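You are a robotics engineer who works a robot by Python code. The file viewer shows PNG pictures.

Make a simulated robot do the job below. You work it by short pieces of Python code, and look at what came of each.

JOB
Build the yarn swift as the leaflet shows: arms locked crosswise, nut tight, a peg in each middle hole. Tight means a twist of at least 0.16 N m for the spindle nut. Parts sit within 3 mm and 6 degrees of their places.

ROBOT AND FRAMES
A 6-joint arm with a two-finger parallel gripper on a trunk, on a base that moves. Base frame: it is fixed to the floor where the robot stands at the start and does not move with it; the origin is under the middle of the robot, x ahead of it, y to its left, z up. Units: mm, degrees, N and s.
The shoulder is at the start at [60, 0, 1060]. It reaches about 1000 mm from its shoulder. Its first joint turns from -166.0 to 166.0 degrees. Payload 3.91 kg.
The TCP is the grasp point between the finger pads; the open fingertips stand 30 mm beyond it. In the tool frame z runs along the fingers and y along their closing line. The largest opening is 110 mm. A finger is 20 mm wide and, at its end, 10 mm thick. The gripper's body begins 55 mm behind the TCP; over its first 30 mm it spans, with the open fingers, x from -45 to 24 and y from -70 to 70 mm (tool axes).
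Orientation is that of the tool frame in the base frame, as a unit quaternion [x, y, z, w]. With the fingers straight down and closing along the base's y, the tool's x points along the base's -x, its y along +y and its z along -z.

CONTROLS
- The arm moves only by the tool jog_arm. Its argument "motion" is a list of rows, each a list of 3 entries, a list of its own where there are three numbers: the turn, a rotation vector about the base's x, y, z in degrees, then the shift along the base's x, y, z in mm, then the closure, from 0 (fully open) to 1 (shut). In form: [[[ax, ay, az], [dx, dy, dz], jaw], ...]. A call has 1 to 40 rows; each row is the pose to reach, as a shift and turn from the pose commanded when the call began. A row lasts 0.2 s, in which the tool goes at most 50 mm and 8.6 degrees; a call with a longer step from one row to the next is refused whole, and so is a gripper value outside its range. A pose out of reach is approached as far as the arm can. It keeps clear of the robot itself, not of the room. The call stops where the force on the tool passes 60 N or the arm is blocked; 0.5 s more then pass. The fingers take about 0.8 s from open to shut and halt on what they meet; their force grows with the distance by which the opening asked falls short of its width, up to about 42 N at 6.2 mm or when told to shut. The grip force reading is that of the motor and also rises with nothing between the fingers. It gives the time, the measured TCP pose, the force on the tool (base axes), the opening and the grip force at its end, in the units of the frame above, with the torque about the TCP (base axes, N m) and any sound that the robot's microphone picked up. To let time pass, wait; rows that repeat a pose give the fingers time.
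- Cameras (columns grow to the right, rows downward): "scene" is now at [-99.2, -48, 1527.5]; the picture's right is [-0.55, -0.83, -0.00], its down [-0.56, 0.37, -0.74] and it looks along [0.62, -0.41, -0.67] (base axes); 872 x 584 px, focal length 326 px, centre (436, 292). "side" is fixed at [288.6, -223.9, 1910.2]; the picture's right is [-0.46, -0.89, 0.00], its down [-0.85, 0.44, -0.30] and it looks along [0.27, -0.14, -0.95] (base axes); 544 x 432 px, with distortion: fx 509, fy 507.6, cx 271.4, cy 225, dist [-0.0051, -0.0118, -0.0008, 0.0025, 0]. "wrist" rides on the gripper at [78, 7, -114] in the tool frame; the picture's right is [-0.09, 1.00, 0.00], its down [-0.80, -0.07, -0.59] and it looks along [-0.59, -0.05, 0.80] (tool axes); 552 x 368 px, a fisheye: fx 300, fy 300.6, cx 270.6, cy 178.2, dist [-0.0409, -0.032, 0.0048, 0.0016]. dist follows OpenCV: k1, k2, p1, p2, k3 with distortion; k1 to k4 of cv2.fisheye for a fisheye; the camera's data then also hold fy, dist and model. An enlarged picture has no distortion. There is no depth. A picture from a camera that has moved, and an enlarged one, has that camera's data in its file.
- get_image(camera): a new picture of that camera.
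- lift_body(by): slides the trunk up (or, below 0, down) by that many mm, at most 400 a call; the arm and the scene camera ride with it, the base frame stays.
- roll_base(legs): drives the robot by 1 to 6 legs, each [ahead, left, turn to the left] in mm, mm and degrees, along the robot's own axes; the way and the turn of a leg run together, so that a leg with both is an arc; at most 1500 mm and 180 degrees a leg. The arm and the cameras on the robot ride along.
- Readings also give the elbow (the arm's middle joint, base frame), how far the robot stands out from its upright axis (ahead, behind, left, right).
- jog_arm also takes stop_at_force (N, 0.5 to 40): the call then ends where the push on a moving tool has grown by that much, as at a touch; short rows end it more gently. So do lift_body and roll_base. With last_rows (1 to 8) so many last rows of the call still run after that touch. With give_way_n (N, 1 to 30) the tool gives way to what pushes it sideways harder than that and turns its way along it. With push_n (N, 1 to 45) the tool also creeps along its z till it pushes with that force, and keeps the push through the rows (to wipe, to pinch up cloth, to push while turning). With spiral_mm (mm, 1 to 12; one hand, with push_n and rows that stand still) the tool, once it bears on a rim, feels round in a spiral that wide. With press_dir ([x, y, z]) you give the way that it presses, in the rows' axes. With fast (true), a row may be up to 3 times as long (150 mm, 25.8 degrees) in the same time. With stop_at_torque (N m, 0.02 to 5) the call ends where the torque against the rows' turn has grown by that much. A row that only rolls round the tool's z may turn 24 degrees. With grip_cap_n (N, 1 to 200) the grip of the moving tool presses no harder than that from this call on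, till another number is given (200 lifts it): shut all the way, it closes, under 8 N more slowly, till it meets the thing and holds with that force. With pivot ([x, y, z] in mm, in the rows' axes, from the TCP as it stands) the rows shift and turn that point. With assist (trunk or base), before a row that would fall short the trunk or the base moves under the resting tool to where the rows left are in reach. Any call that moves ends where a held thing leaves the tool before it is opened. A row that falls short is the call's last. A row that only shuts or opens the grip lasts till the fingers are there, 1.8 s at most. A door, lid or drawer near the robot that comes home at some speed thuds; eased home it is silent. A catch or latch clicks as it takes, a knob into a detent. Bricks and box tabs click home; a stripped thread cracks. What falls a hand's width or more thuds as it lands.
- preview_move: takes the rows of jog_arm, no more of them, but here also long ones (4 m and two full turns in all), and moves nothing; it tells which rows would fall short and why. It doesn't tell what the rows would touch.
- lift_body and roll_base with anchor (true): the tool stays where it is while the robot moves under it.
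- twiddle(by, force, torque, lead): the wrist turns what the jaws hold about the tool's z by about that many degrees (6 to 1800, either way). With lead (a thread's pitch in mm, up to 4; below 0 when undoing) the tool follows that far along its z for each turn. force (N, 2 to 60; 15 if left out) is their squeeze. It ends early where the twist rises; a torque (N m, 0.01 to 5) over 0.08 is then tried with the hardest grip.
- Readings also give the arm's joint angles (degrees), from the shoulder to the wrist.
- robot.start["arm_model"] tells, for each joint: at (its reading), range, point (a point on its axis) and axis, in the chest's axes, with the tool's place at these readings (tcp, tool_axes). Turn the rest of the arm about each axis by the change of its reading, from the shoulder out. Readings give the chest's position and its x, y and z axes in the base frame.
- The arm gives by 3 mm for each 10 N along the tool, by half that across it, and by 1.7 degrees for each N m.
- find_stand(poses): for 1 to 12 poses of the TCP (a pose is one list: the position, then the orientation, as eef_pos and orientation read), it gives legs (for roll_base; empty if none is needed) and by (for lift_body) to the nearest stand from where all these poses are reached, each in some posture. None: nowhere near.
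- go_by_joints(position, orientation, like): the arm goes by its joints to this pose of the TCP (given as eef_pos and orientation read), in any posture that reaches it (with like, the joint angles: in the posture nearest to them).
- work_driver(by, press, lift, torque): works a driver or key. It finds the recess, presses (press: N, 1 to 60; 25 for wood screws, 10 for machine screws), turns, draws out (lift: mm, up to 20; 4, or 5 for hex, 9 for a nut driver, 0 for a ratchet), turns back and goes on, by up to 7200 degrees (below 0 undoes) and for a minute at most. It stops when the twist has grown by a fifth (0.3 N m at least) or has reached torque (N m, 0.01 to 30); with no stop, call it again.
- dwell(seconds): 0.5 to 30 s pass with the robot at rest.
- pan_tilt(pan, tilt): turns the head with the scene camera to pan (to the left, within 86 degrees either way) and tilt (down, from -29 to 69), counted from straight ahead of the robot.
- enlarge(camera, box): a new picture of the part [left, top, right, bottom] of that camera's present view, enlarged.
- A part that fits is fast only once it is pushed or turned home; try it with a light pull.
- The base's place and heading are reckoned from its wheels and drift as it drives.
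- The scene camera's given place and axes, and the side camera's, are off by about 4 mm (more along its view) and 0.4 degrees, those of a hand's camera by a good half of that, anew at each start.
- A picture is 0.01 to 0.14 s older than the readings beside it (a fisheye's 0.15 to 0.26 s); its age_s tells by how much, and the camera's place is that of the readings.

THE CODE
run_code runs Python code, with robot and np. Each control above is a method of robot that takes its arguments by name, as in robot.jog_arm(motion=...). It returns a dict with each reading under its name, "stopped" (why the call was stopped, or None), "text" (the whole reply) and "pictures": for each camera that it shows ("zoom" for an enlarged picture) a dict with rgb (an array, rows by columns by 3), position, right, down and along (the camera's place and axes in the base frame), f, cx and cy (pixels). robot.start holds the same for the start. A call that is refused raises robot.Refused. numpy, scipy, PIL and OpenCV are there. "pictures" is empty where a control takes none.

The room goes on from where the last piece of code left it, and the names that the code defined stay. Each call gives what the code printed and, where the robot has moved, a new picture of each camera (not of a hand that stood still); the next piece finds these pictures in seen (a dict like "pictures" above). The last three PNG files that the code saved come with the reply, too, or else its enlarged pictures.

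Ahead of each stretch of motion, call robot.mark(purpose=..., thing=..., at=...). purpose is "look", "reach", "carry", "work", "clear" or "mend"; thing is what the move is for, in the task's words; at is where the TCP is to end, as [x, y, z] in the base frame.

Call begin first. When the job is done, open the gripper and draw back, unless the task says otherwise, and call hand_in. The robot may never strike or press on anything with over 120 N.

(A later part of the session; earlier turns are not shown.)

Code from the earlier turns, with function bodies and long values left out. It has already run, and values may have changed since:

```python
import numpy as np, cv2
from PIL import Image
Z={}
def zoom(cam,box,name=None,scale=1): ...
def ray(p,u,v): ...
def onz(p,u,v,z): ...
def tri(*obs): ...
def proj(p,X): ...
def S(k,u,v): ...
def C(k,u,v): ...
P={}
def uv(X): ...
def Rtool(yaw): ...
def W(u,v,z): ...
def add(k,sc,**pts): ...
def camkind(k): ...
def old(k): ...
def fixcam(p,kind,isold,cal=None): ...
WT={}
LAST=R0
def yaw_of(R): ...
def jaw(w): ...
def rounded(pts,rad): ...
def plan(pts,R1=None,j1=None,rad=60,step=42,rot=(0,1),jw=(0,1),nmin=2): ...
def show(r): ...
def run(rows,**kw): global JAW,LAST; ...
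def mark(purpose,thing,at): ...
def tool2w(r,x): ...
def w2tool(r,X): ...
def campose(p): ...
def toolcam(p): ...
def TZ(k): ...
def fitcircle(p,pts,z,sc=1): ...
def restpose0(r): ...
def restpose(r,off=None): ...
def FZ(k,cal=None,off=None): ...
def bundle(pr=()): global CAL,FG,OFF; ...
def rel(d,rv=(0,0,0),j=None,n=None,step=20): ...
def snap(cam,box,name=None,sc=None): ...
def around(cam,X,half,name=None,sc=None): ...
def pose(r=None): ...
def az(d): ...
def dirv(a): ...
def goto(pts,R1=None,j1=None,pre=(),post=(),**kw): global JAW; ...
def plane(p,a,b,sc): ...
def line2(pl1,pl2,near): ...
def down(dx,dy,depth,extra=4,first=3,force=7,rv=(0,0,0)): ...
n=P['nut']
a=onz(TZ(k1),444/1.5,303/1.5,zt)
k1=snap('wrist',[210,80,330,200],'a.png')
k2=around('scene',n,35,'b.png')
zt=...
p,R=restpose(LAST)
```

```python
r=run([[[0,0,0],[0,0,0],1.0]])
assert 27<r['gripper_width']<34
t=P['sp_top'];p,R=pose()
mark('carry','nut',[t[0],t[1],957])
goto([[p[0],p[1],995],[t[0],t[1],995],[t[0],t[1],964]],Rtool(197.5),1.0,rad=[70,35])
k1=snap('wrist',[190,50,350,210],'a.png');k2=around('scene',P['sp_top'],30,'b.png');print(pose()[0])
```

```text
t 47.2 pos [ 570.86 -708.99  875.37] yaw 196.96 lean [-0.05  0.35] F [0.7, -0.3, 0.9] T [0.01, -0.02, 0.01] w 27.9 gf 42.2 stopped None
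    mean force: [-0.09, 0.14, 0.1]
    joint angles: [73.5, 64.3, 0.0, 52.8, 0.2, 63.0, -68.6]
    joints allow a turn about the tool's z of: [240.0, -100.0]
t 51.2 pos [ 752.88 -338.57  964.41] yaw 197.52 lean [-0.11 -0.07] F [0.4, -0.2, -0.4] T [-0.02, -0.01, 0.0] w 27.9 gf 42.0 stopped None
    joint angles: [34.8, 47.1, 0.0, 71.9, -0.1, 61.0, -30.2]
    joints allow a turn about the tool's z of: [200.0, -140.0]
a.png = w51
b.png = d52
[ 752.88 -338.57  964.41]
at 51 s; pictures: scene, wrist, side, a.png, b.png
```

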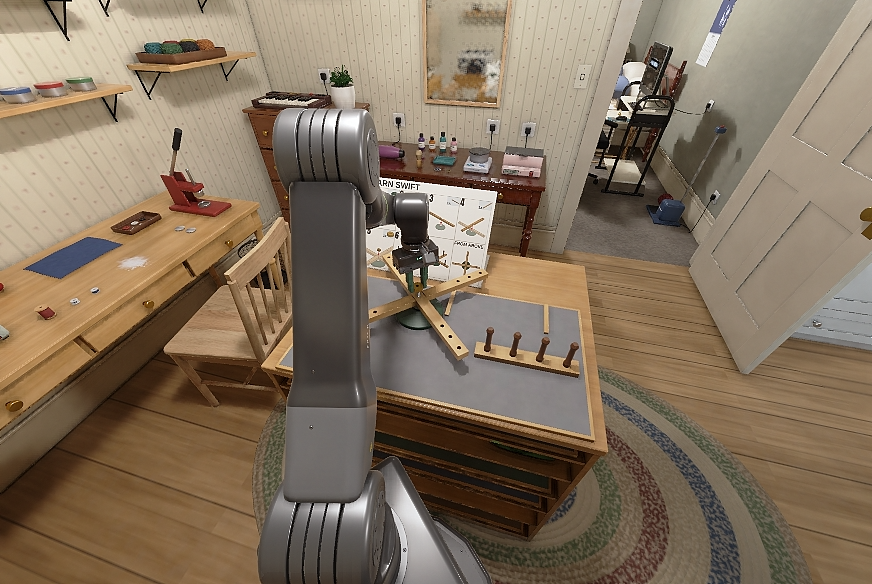

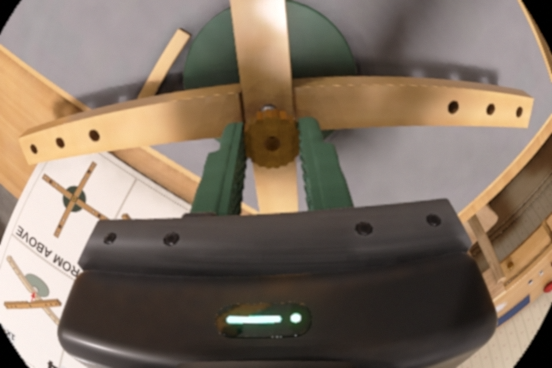

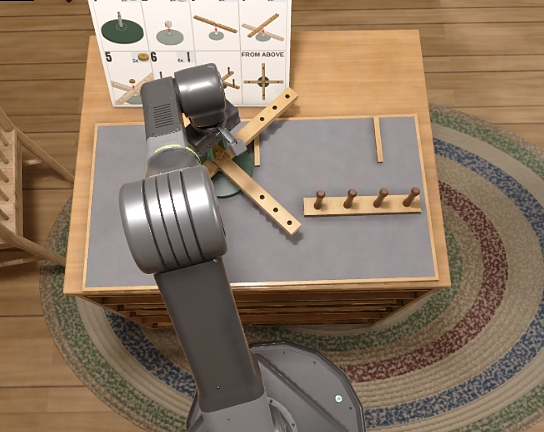

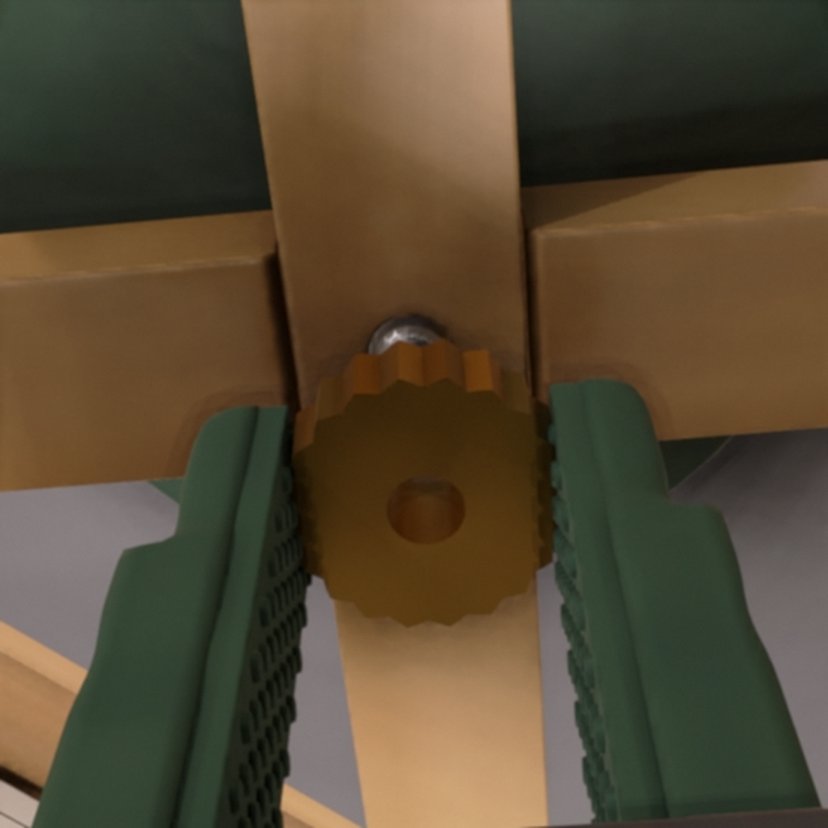

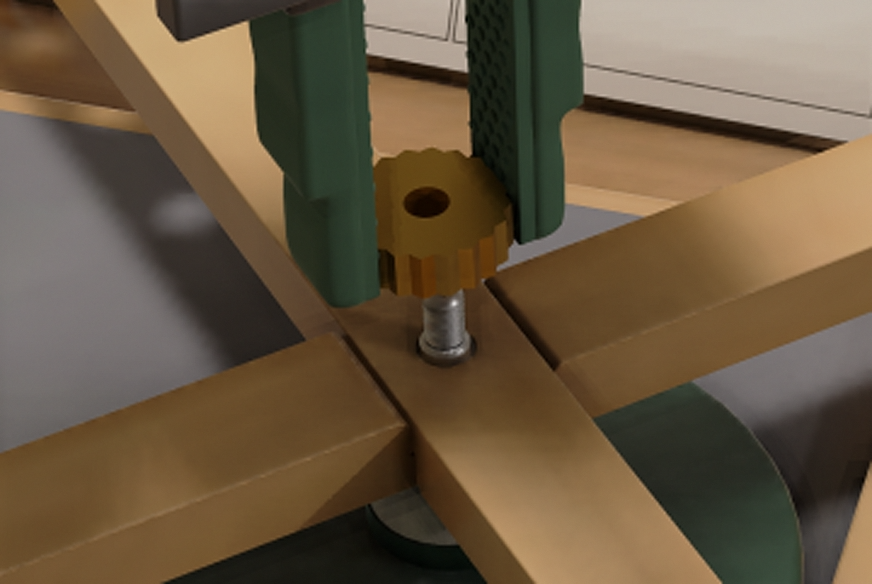

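```python
k3=snap('wrist',[238,95,304,161],'a.png')
add(k1,1.5,T_nut=(426,510.5));add(k2,1,T_nut=(426,202),Fpm=(519,243),Fpp=(380,298));WT[k1]=0.12
bundle(['sp_top','T_nut']);p,R=restpose(LAST);h=p+R.apply(P['T_nut']);print(p,'nut',h,'tip-nut',P['sp_top']-h)
zt=p[2]-910.3
E=[onz(TZ(k1),a[0]/1.5,a[1]/1.5,zt) for a in [(0,280),(828,206),(0,490),(828,428),(242,0),(367,828),(511,0),(547,828)]];print(np.array(E))
print('shoulder scene',onz(FZ(k2),444.5/1,345/1,912.5),proj(FZ(k2),[750.68,-340.63,912.5]))
```

```text
a.png = w53
{'side': array([-0.79,  3.21,  2.31, -0.2 ,  0.03, -0.08]), 'scene': array([-2.16,  0.21,  3.92,  0.27,  0.09, -0.03]), 'wrist': array([-1.31, -0.17, -1.37, -0.15,  0.01, -0.15]), 'odo': array([ 0.5 , -0.43, -0.23])} [ 9.57  0.91 29.98]
{0.0: array([-0.09, -0.55,  0.04, -0.03,  0.01,  0.  ]), 2.0: array([-0.45,  0.96,  0.5 ,  0.07,  0.04,  0.05]), 5.6: array([-0.09,  0.33, -0.41, -0.02,  0.01, -0.02]), 7.9: array([ 0.18, -0.9 , -0.02, -0.  , -0.  , -0.  ]), 10.9: array([-0.6 , -0.28,  0.11,  0.01, -0.01, -0.04]), 11.9: array([ 0.1 , -0.11, -0.64, -0.  , -0.02,  0.  ]), 20.8: array([ 0.14, -0.68, -0.07, -0.01, -0.  ,  0.  ]), 26.7: array([ 0.04,  0.39,  0.01,  0.01, -0.  , -0.  ]), 38.2: array([ 0.28, -0.01,  0.01,  0.01, -0.  ,  0.  ]), 45.2: array([-0.24,  0.34, -0.18,  0.  ,  0.  ,  0.  ]), 46.2: array([-0.01,  0.19,  0.35, -0.  , -0.  ,  0.  ]), 51.2: array([ 0.61,  0.07,  0.36, -0.01, -0.  ,  0.01])}
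c1 0.45; c2 0.16; c3 0.09; c4 0.1; c5 0.31; d1 0.13; d2 0.59; d22 0.28; d28 0.13; d32 0.28; d4 0.14; d42 0.3; d47 0.25; d5 0.1; d50 0.23; d52 0.33; d6 0.33; d8 0.3; d9 0.24; s1 0.17; s2 0.3; s3 0.08; s4 0.23; s5 0.05; s6 0.1; w0 0.63; w1 0.19; w10 0.16; w2 0.12; w21 0.05; w27 0.02; w3 0.65; w33 0.08; w4 0.43; w43 0.08; w46 0.16; w49 0.1; w5 0.34; w51 0.0; w7 0.21; w8 0.07; w9 0.07; 
worst [('peg4', 'c1', [0.8, -0.0]), ('Fmm', 'd2', [-0.2, -0.9])]
sp_top [ 750.67 -340.62  925.53] [-18.61 824.12 925.53]
T_nut [ 0.97  0.22 19.28] [-0.61  0.78 19.28]
[ 753.48 -338.5   964.77] nut [ 752.46 -338.61  945.48] tip-nut [ -1.79  -2.01 -19.95]
[[ 18.2  -51.68  54.47]
 [ 18.59  50.71  54.47]
 [-11.14 -59.59  54.47]
 [-11.47  53.33  54.47]
 [ 47.45 -16.31  54.47]
 [-78.69 -16.03  54.47]
 [ 44.85  13.53  54.47]
 [-81.25  13.57  54.47]]
shoulder scene [ 748.35 -340.23  912.5 ] [444.31 336.85]
at 51 s; pictures: a.png
```

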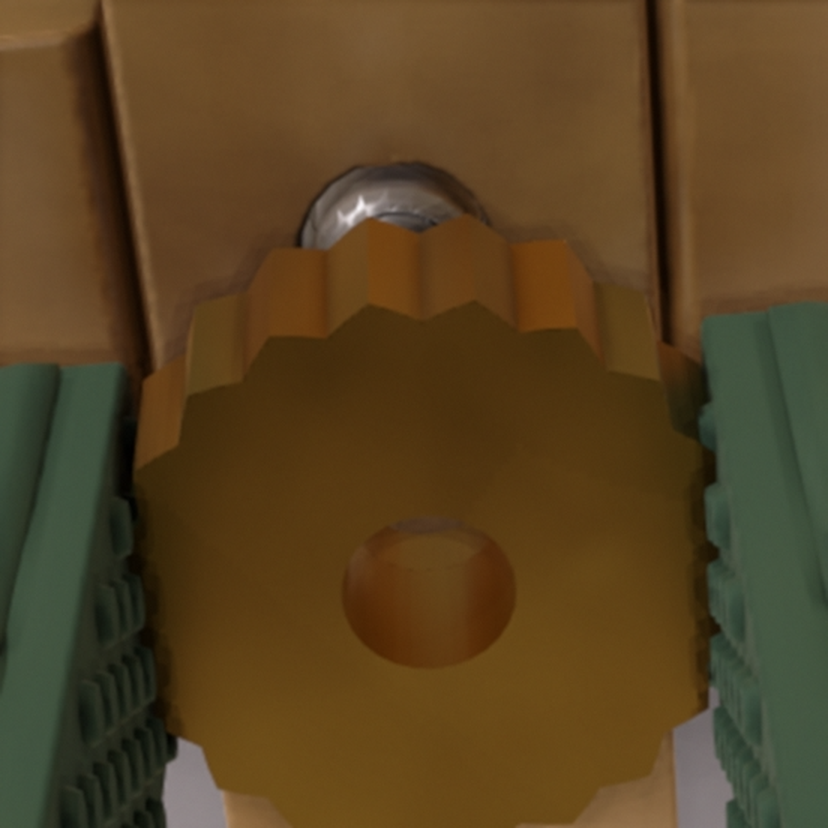

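```python
for zt in (19,20,21): print(zt,fitcircle(TZ(k3),[(267,336),(368,304),(477,300),(578,329),(221,790),(651,775),(709,709)],zt,1.5),fitcircle(TZ(k3),[(343,592),(516,592),(429,516),(429,668)],zt,1.5))
print('w44 edges',np.array([onz(TZ('w44'),a[0]/1.5,a[1]/1.5,16.0) for a in [(0,407),(828,331),(0,598),(828,532),(222,0),(361,828),(490,0),(514,828)]]))
print('w44 tip',onz(TZ('w44'),403.5/1.5,513/1.5,16-15.3))
print('shank',fitcircle(TZ(k3),[(302,238),(325,188),(392,164),(455,182),(484,218)],54.0,1.5))
```

```text
19 (array([1.2 , 0.15]), np.float64(31.802487001183867), np.float64(0.03355201347991645)) (array([1.21, 0.23]), np.float64(8.656573671202002), np.float64(0.021395526824538116))
20 (array([0.62, 0.11]), np.float64(32.040178017589966), np.float64(0.03380278041478913)) (array([0.63, 0.19]), np.float64(8.721272692835928), np.float64(0.021555436473028593))
21 (array([0.04, 0.06]), np.float64(32.277869033996055), np.float64(0.03405354734965561)) (array([0.05, 0.14]), np.float64(8.78597171446986), np.float64(0.021715346121522407))
w44 edges [[ 46.38 -55.93  16.  ]
 [ 46.41  58.86  16.  ]
 [ 17.19 -66.8   16.  ]
 [ 17.13  64.17  16.  ]
 [ 87.4  -15.09  16.  ]
 [-37.16 -14.89  16.  ]
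 [ 84.79  14.8   16.  ]
 [-39.72  14.71  16.  ]]
w44 tip [32.03  0.21  0.7 ]
shank (array([ 3.83, -1.4 ]), np.float64(11.139787439010119), np.float64(0.07724546828982472))
at 51 s; pictures: none, as the robot has not moved
```

```python
rows=[[[0,0,0],[-2.3,-2.0,-float(z)],1.0] for z in (1.5,3.5,5.5,7,8.5,10,11.5,13,14.5)]
run(rows,stop_at_force=4)
k1=snap('wrist',[215,85,325,195],'a.png');k2=around('scene',P['sp_top'],30,'b.png');print(pose()[0])
```

```text
t 52.7 pos [ 750.47 -341.87  958.57] yaw 197.48 lean [-0.15 -0.04] F [-0.1, -0.2, -0.2] T [-0.02, 0.03, -0.01] w 27.9 gf 42.0 stopped stopped in row 5: the force on the tool changed by as much as was asked; the commanded pose now lies on the row's line, as far along as the tool got
    joint angles: [35.1, 47.4, 0.0, 72.5, -0.1, 60.1, -30.5]
    joints allow a turn about the tool's z of: [200.0, -140.0]
    stopped in row 5: the force on the tool changed by as much as was asked; the commanded pose now lies on the row's line, as far along as the tool got
a.png = w54
b.png = d55
[ 750.47 -341.87  958.57]
at 53 s; pictures: scene, wrist, side, a.png, b.png
```

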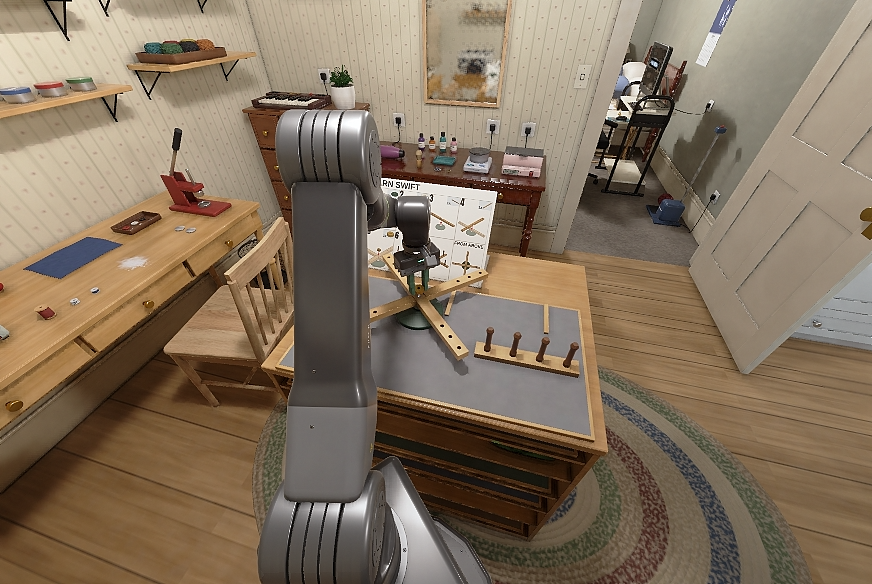

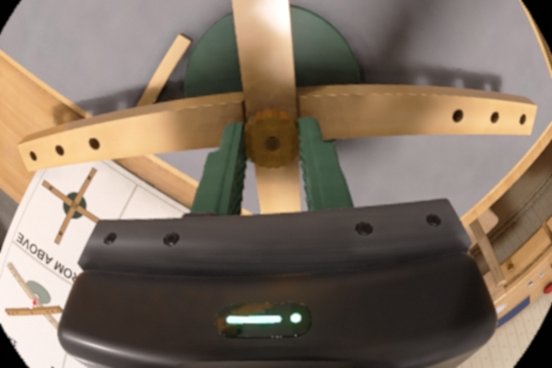

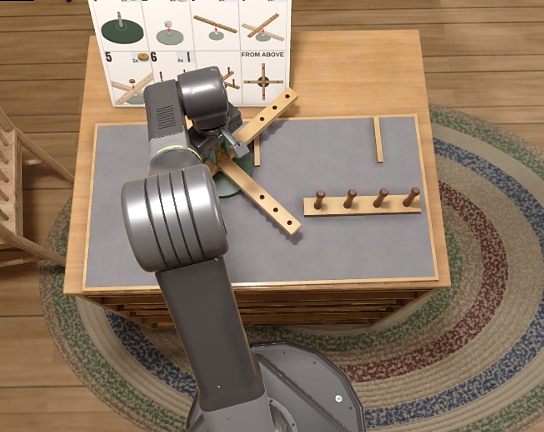

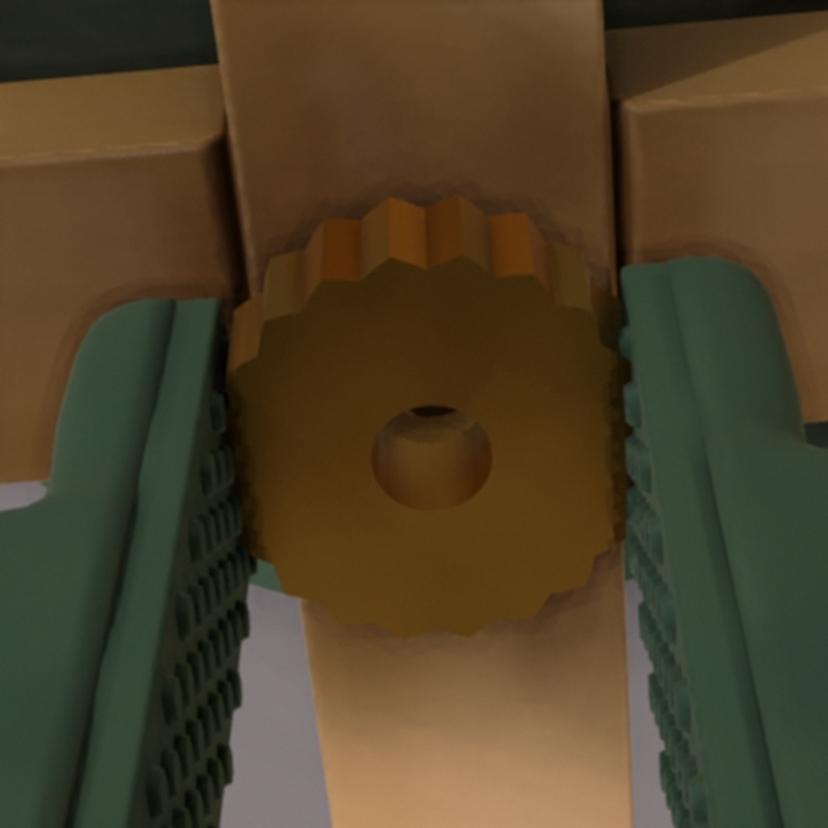

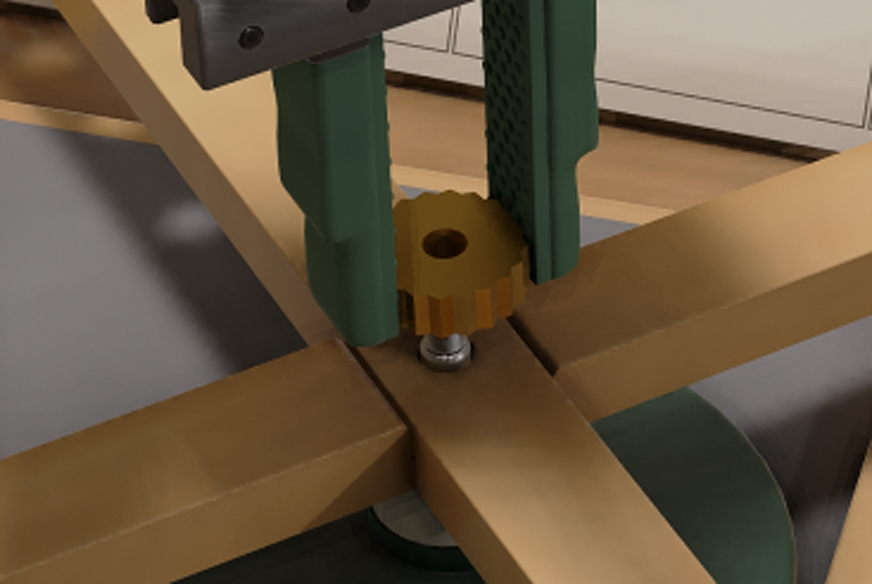

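```python
add(k1,1.5,T_nut=(432,458.5));add(k2,1,T_nut=(444.5,243),Fpm=(537,283),Fpp=(398,339));WT[k1]=0.12
bundle(['sp_top','T_nut']);p,R=restpose(LAST);h=p+R.apply(P['T_nut']);print(p,'nut',h,'tip-nut',P['sp_top']-h)
for zt in (47.5,48.5):
    print(np.array([onz(TZ(k1),a[0]/1.5,a[1]/1.5,zt) for a in [(0,164),(828,94),(0,482),(828,421),(210,0),(332,828),(603,0),(632,828)]]))
print(onz(TZ(k1),432/1.5,458.5/1.5,19.8))
print([proj(FZ(k2),[750.68,-340.63,z]) for z in (912,925.6,938.5)])
```

```text
{'side': array([-0.74,  3.24,  2.33, -0.2 ,  0.03, -0.07]), 'scene': array([-2.16,  0.17,  3.95,  0.27,  0.09, -0.02]), 'wrist': array([-1.31, -0.15, -1.47, -0.15,  0.01, -0.14]), 'odo': array([ 0.54, -0.41, -0.23])} [ 9.57  0.95 29.98]
{0.0: array([-0.09, -0.59,  0.04, -0.03,  0.01,  0.  ]), 2.0: array([-0.4 ,  0.91,  0.47,  0.07,  0.04,  0.05]), 5.6: array([-0.11,  0.3 , -0.43, -0.02,  0.01, -0.02]), 7.9: array([ 0.16, -0.93, -0.02, -0.  , -0.  , -0.  ]), 10.9: array([-0.59, -0.35,  0.11,  0.02, -0.01, -0.04]), 11.9: array([ 0.09, -0.18, -0.62, -0.  , -0.02,  0.  ]), 20.8: array([ 0.15, -0.66, -0.06, -0.01, -0.  ,  0.  ]), 26.7: array([ 0.01,  0.36,  0.01,  0.01, -0.  , -0.  ]), 38.2: array([ 0.29, -0.08,  0.01,  0.01, -0.  ,  0.  ]), 45.2: array([-0.28,  0.32, -0.18,  0.  ,  0.  ,  0.  ]), 46.2: array([-0.05,  0.18,  0.35, -0.  , -0.  ,  0.  ]), 51.2: array([ 0.62,  0.01,  0.36, -0.01, -0.  ,  0.01]), 52.7: array([ 0.06,  0.45,  0.04, -0.01, -0.  ,  0.01])}
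c1 0.45; c2 0.16; c3 0.09; c4 0.1; c5 0.31; d1 0.13; d2 0.59; d22 0.27; d28 0.13; d32 0.29; d4 0.14; d42 0.3; d47 0.25; d5 0.1; d50 0.23; d52 0.33; d55 0.43; d6 0.33; d8 0.3; d9 0.24; s1 0.17; s2 0.3; s3 0.08; s4 0.23; s5 0.05; s6 0.1; w0 0.63; w1 0.2; w10 0.15; w2 0.12; w21 0.05; w27 0.02; w3 0.65; w33 0.08; w4 0.43; w43 0.08; w46 0.16; w49 0.1; w5 0.34; w51 0.03; w54 0.05; w7 0.21; w8 0.09; w9 0.07; 
worst [('peg4', 'c1', [0.8, 0.0]), ('Fmm', 'd2', [-0.2, -0.9])]
sp_top [ 750.63 -340.69  925.59] [-18.53 824.12 925.59]
T_nut [ 1.06  0.22 19.19] [-0.66  0.85 19.19]
[ 750.53 -341.42  958.61] nut [ 749.4  -341.54  939.42] tip-nut [  1.23   0.85 -13.83]
[[ 14.49 -33.01  47.5 ]
 [ 14.54  32.42  47.5 ]
 [-14.39 -38.95  47.5 ]
 [-14.57  33.19  47.5 ]
 [ 26.   -14.48  47.5 ]
 [-56.22 -14.34  47.5 ]
 [ 23.41  15.22  47.5 ]
 [-58.79  15.15  47.5 ]]
[[ 14.09 -33.25  48.5 ]
 [ 14.14  32.58  48.5 ]
 [-14.96 -39.23  48.5 ]
 [-15.15  33.36  48.5 ]
 [ 25.67 -14.61  48.5 ]
 [-57.06 -14.47  48.5 ]
 [ 23.07  15.28  48.5 ]
 [-59.63  15.2   48.5 ]]
[ 0.76  0.19 19.8 ]
[array([443.86, 345.05]), array([441.42, 293.23]), array([439.07, 243.1 ])]
at 53 s; pictures: none, as the robot has not moved
```

```python
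rows=[[[0,0,0],[0.7,0.8,-float(z)],1.0] for z in (0,1,2,3,4,5,6,7)]
run(rows,stop_at_force=5)
k1=snap('wrist',[215,85,325,195],'a.png');k2=around('scene',P['sp_top'],30,'b.png');print(pose()[0])
```

```text
t 55.1 pos [ 751.86 -341.45  951.08] yaw 197.50 lean [-0.03  0.07] F [3.6, -1.9, -2.1] T [0.1, -0.04, 0.02] w 27.8 gf 42.2 stopped stopped in row 8: the force on the tool changed by as much as was asked; the commanded pose now lies on the row's line, as far along as the tool got
    joint angles: [35.0, 48.0, 0.0, 72.7, 0.1, 59.1, -30.6]
    joints allow a turn about the tool's z of: [200.0, -140.0]
    stopped in row 8: the force on the tool changed by as much as was asked; the commanded pose now lies on the row's line, as far along as the tool got
a.png = w56
b.png = d57
[ 751.86 -341.45  951.08]
at 55 s; pictures: scene, wrist, side, a.png, b.png
```

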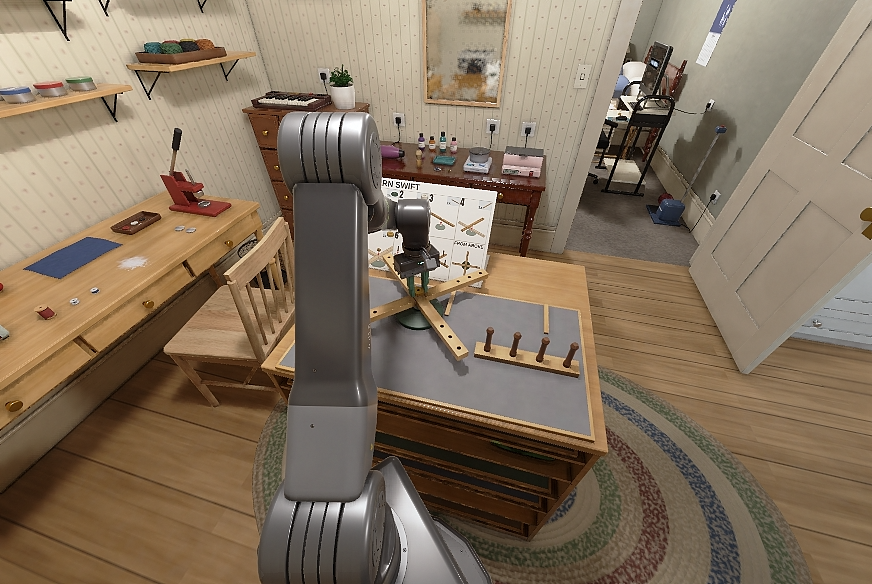

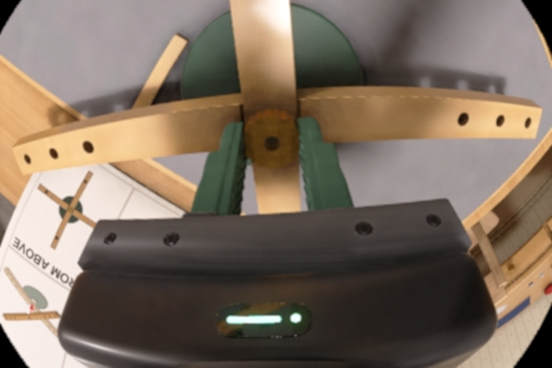

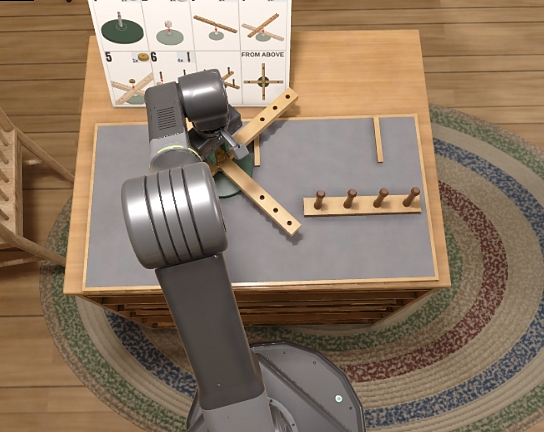

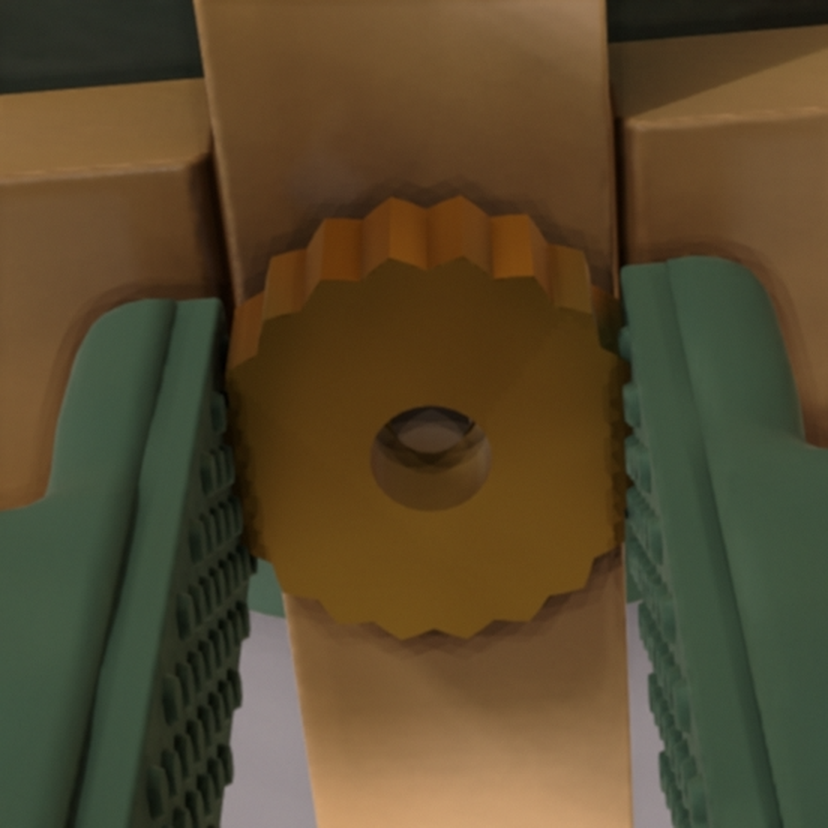

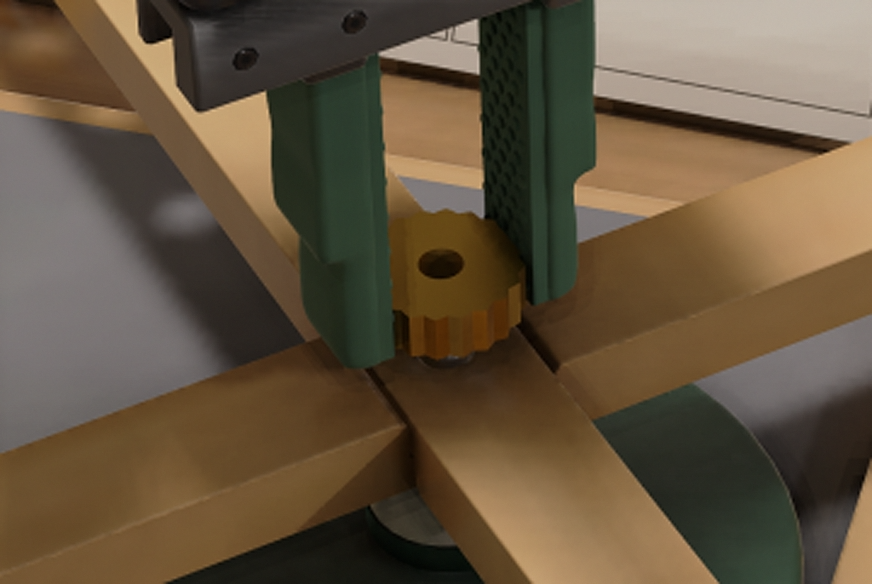

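```python
p,R=pose()
mark('work','spindle nut',[p[0],p[1],945])
r=robot.twiddle(by=720,force=15,torque=0.24,lead=1.25);LAST=r;show(r)
k1=snap('wrist',[205,75,335,205],'a.png');k2=around('scene',P['sp_top'],30,'b.png');print(pose()[0])
```

```text
t 94.8 pos [ 749.9  -341.81  947.87] yaw 17.06 lean [-0.11 -0.01] F [-0.4, 0.5, 0.0] T [-0.01, 0.02, 0.01] w 44.1 gf 0.0 stopped None
    mean force: [-0.23, 0.15, 0.0]
    joint angles: [35.1, 48.3, 0.0, 72.8, -0.2, 59.0, 149.9]
    fingers rolled: 720.0
    strokes: 5
a.png = w58
b.png = d59
[ 749.9  -341.81  947.87]
at 95 s; pictures: scene, wrist, side, a.png, b.png
```

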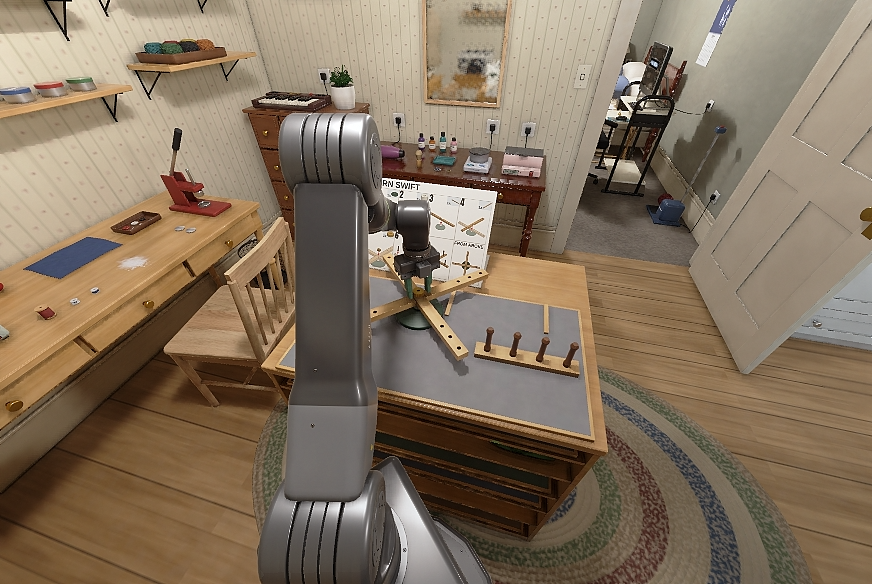

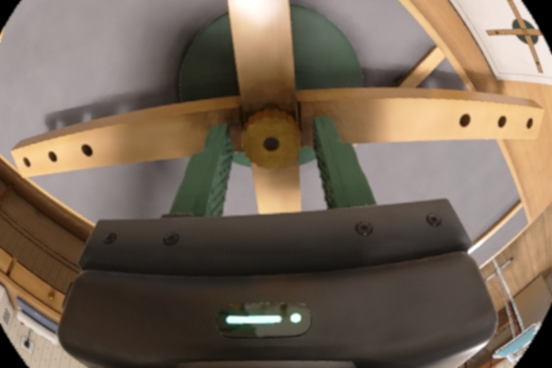

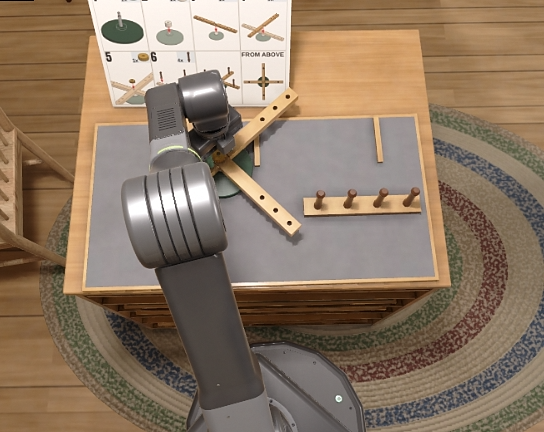

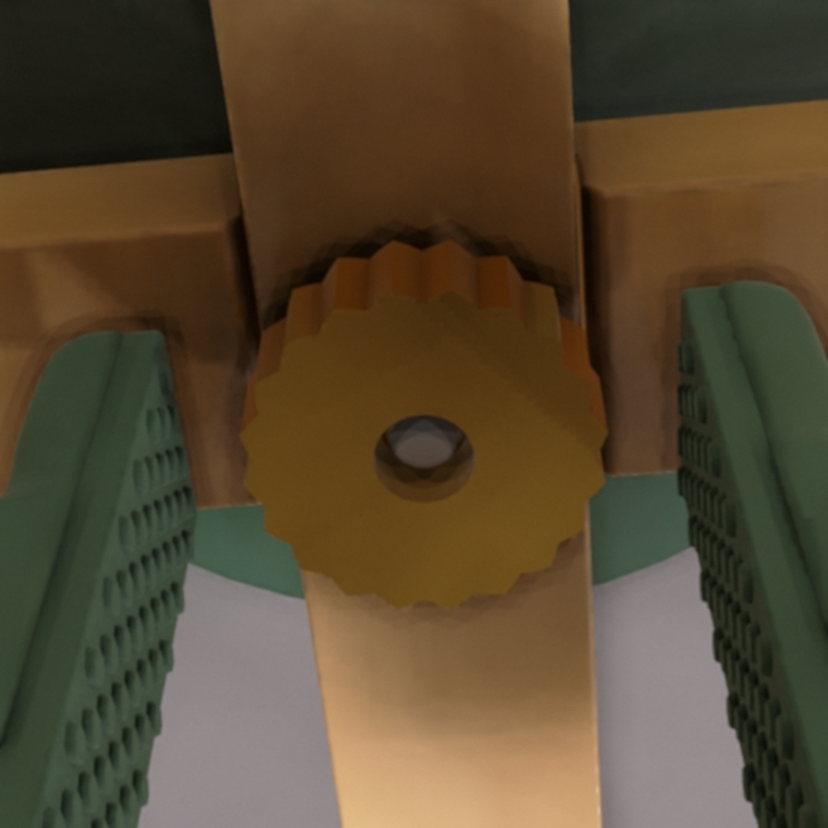

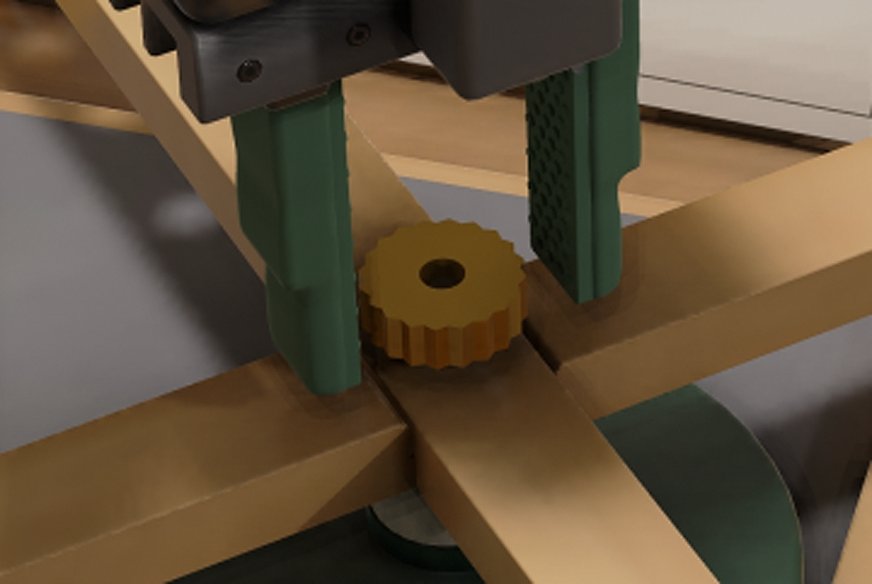

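```python
print(onz(TZ(k1),424/1.5,458.5/1.5,19.5),fitcircle(TZ(k1),[(240,434),(607,432),(391,293),(452,292),(399,607),(449,607),(244,484),(605,483)],19.5,1.5))
r=robot.twiddle(by=1800,force=15,torque=0.24,lead=1.25);LAST=r;show(r)
k1=snap('wrist',[205,75,335,205],'a.png');k2=around('scene',P['sp_top'],30,'b.png');print(pose()[0])
```

```text
[ 0.81 -0.26 19.5 ] (array([ 0.76, -0.27]), np.float64(31.703687415733665), np.float64(0.08520003056920379))
t 151.6 pos [ 752.05 -341.42  945.89] yaw 62.97 lean [-0.69  0.19] F [1.3, 0.3, 0.1] T [-0.03, 0.02, -0.02] w 43.9 gf 0.1 stopped the twist at the wrist rose to the torque asked for
    mean force: [-0.46, 0.42, 0.09]
    joint angles: [35.0, 48.8, 0.0, 72.2, 0.0, 59.7, 103.9]
    fingers rolled: 684.0
    strokes: 6
    stopped: the twist at the wrist rose to the torque asked for
a.png = w60
b.png = d61
[ 752.05 -341.42  945.89]
at 152 s; pictures: scene, wrist, side, a.png, b.png
```

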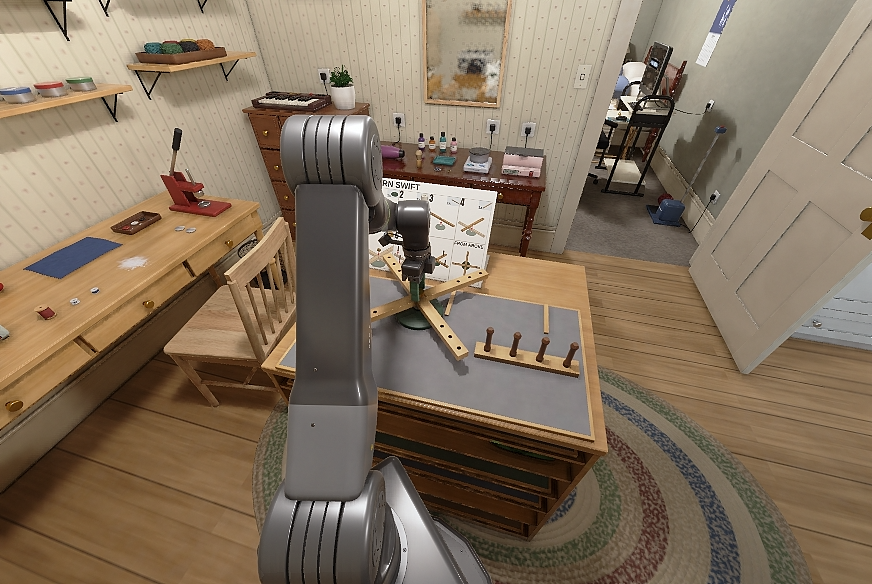

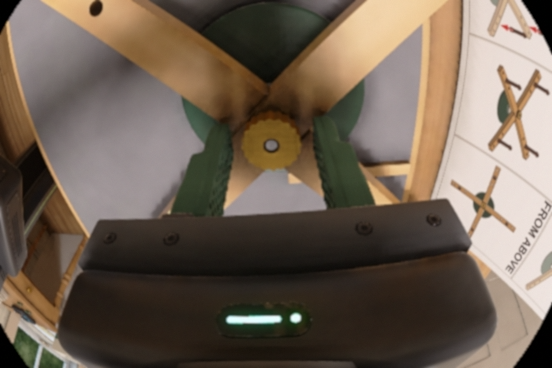

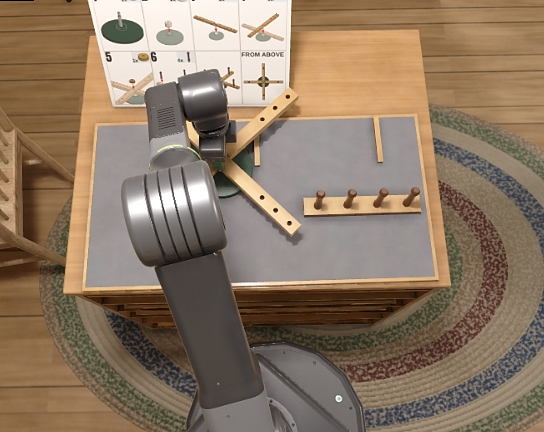

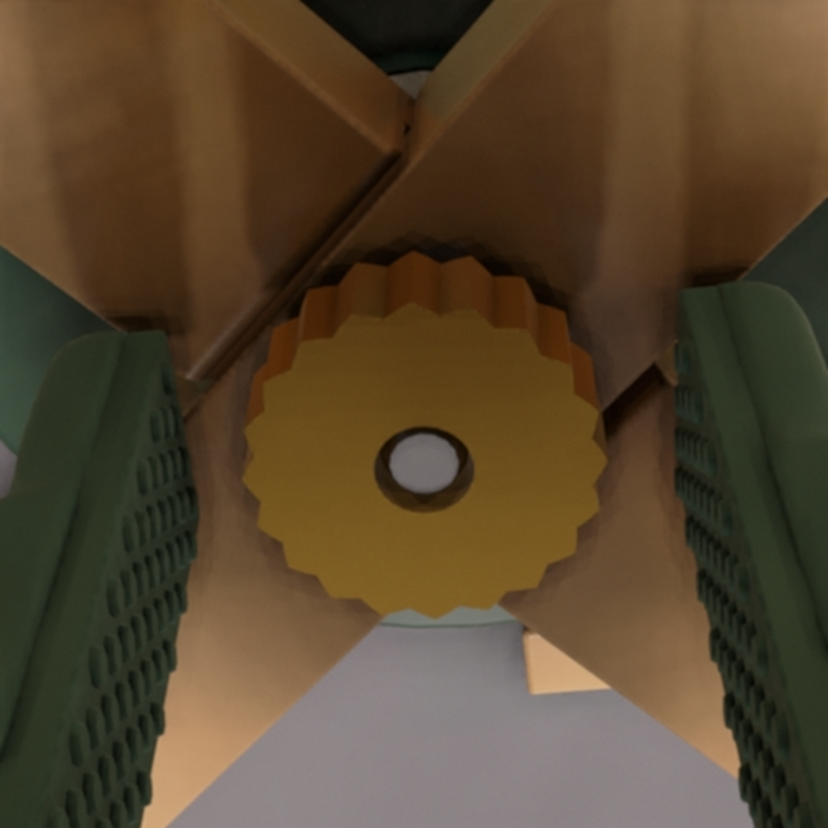

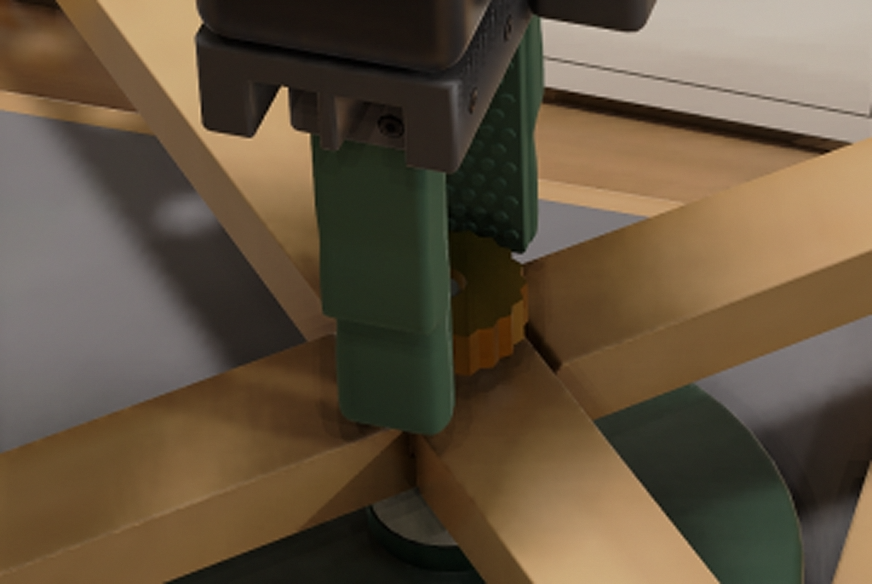

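```python
def zax(k,v,sc=1,xy=None):
    xy=P['sp_top'][:2] if xy is None else xy
    zs=np.arange(880,960,0.1);vv=np.array([proj(FZ(k),[xy[0],xy[1],z])[1]*sc for z in zs]);return zs[np.argmin(abs(vv-v))].round(1)
print('tip d45',zax('d45',291),'tip d9',zax('d9',454.5),'nut',zax('d57',263.5),zax('d59',273.5),zax('d61',284))
def crop(k,box,name,sc=4,gain=1.6):
    im=Image.fromarray(np.clip(Z[k]['rgb'].astype(float)*gain,0,255).astype(np.uint8)).crop(box);im.resize((im.width*sc,im.height*sc),Image.BICUBIC).save(name)
crop('d45',(390,270,500,380),'a.png',7)
crop('d9',(365,430,475,540),'b.png',7)
for z in (910.3,911,912,913,914,925.6): print(z,(proj(FZ('d45'),[*P['sp_top'][:2],z])-[390,270])*7,(proj(FZ('d9'),[*P['sp_top'][:2],z])-[365,430])*7)
k3=snap('wrist',[238,115,304,181],'c.png')
```

```text
tip d45 926.3 tip d9 925.6 nut 931.5 928.9 926.2
910.3 [376.34 519.69] [374.34 528.17]
911 [375.59 503.59] [373.58 512.07]
912 [374.52 480.57] [372.5  489.05]
913 [373.44 457.52] [371.42 466.  ]
914 [372.36 434.43] [370.34 442.91]
925.6 [359.74 164.09] [357.66 172.57]
c.png = w62
at 152 s; pictures: a.png, b.png, c.png
```

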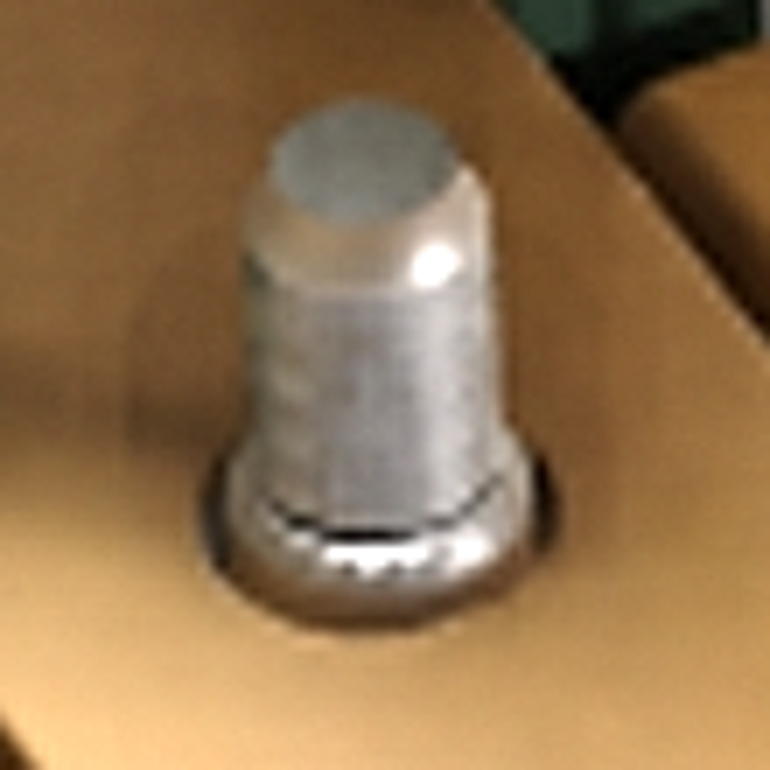

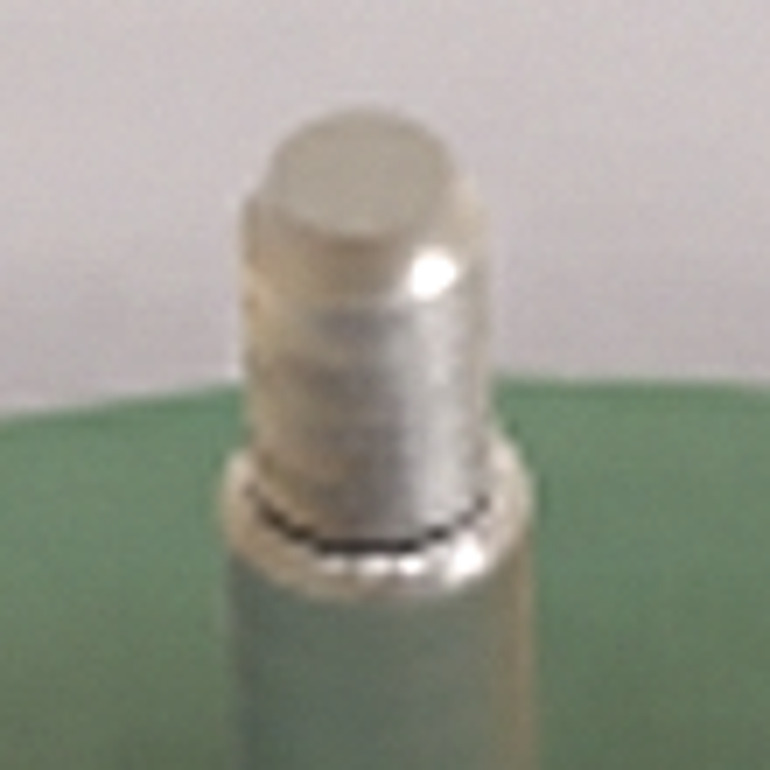

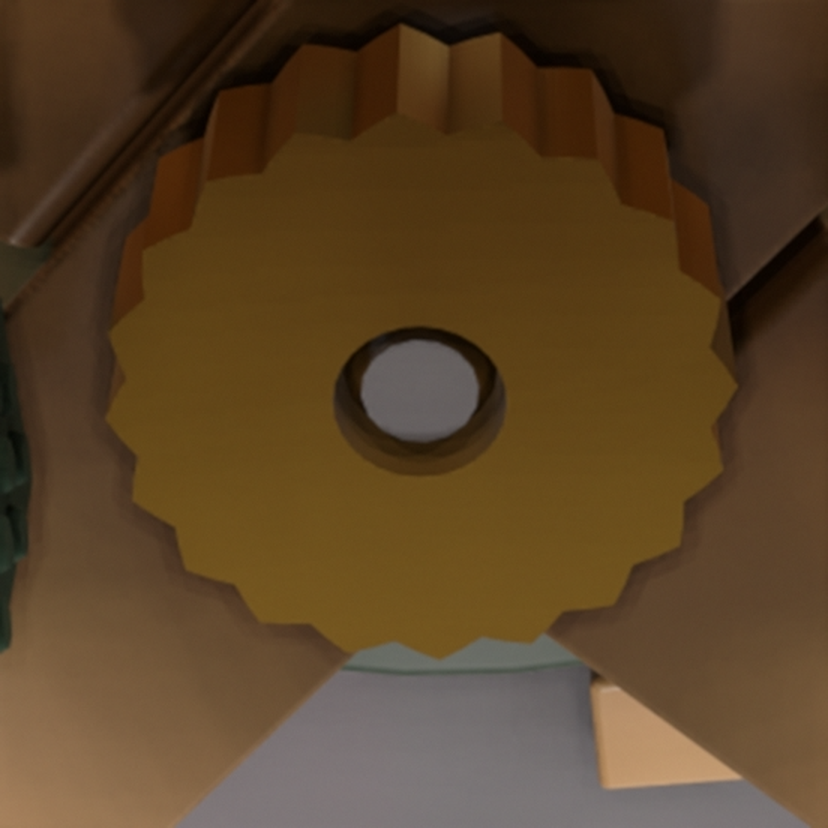

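```python
JAW=jaw(44);YP=107.5
p,R=pose();g=P['peg1']
mark('reach','peg',[g[0],g[1],930])
goto([[p[0],p[1],1015],[g[0],g[1],1015],[g[0],g[1],930]],Rtool(YP),jaw(40),rad=[45,40],rot=(0.1,0.75))
k1=snap('wrist',[195,65,345,215],'a.png');k2=around('scene',g-[0,0,30],40,'b.png');k3=snap('side',[125,75,315,245],'c.png');print(pose()[0],g)
```

```text
t 154.2 pos [ 569.98 -484.53  930.73] yaw 107.53 lean [ 0.13 -0.08] F [0.7, 0.2, -0.3] T [-0.01, -0.01, -0.01] w 40.6 gf 0.0 stopped None
    joint angles: [57.4, 42.1, 0.0, 89.4, 0.0, 48.3, 37.0]
    joints allow a turn about the tool's z of: [130.0, -210.0]
a.png = w63
b.png = d64
c.png = s65
[ 569.98 -484.53  930.73] [ 569.47 -486.05  938.67]
at 154 s; pictures: scene, wrist, side, a.png, b.png, c.png
```

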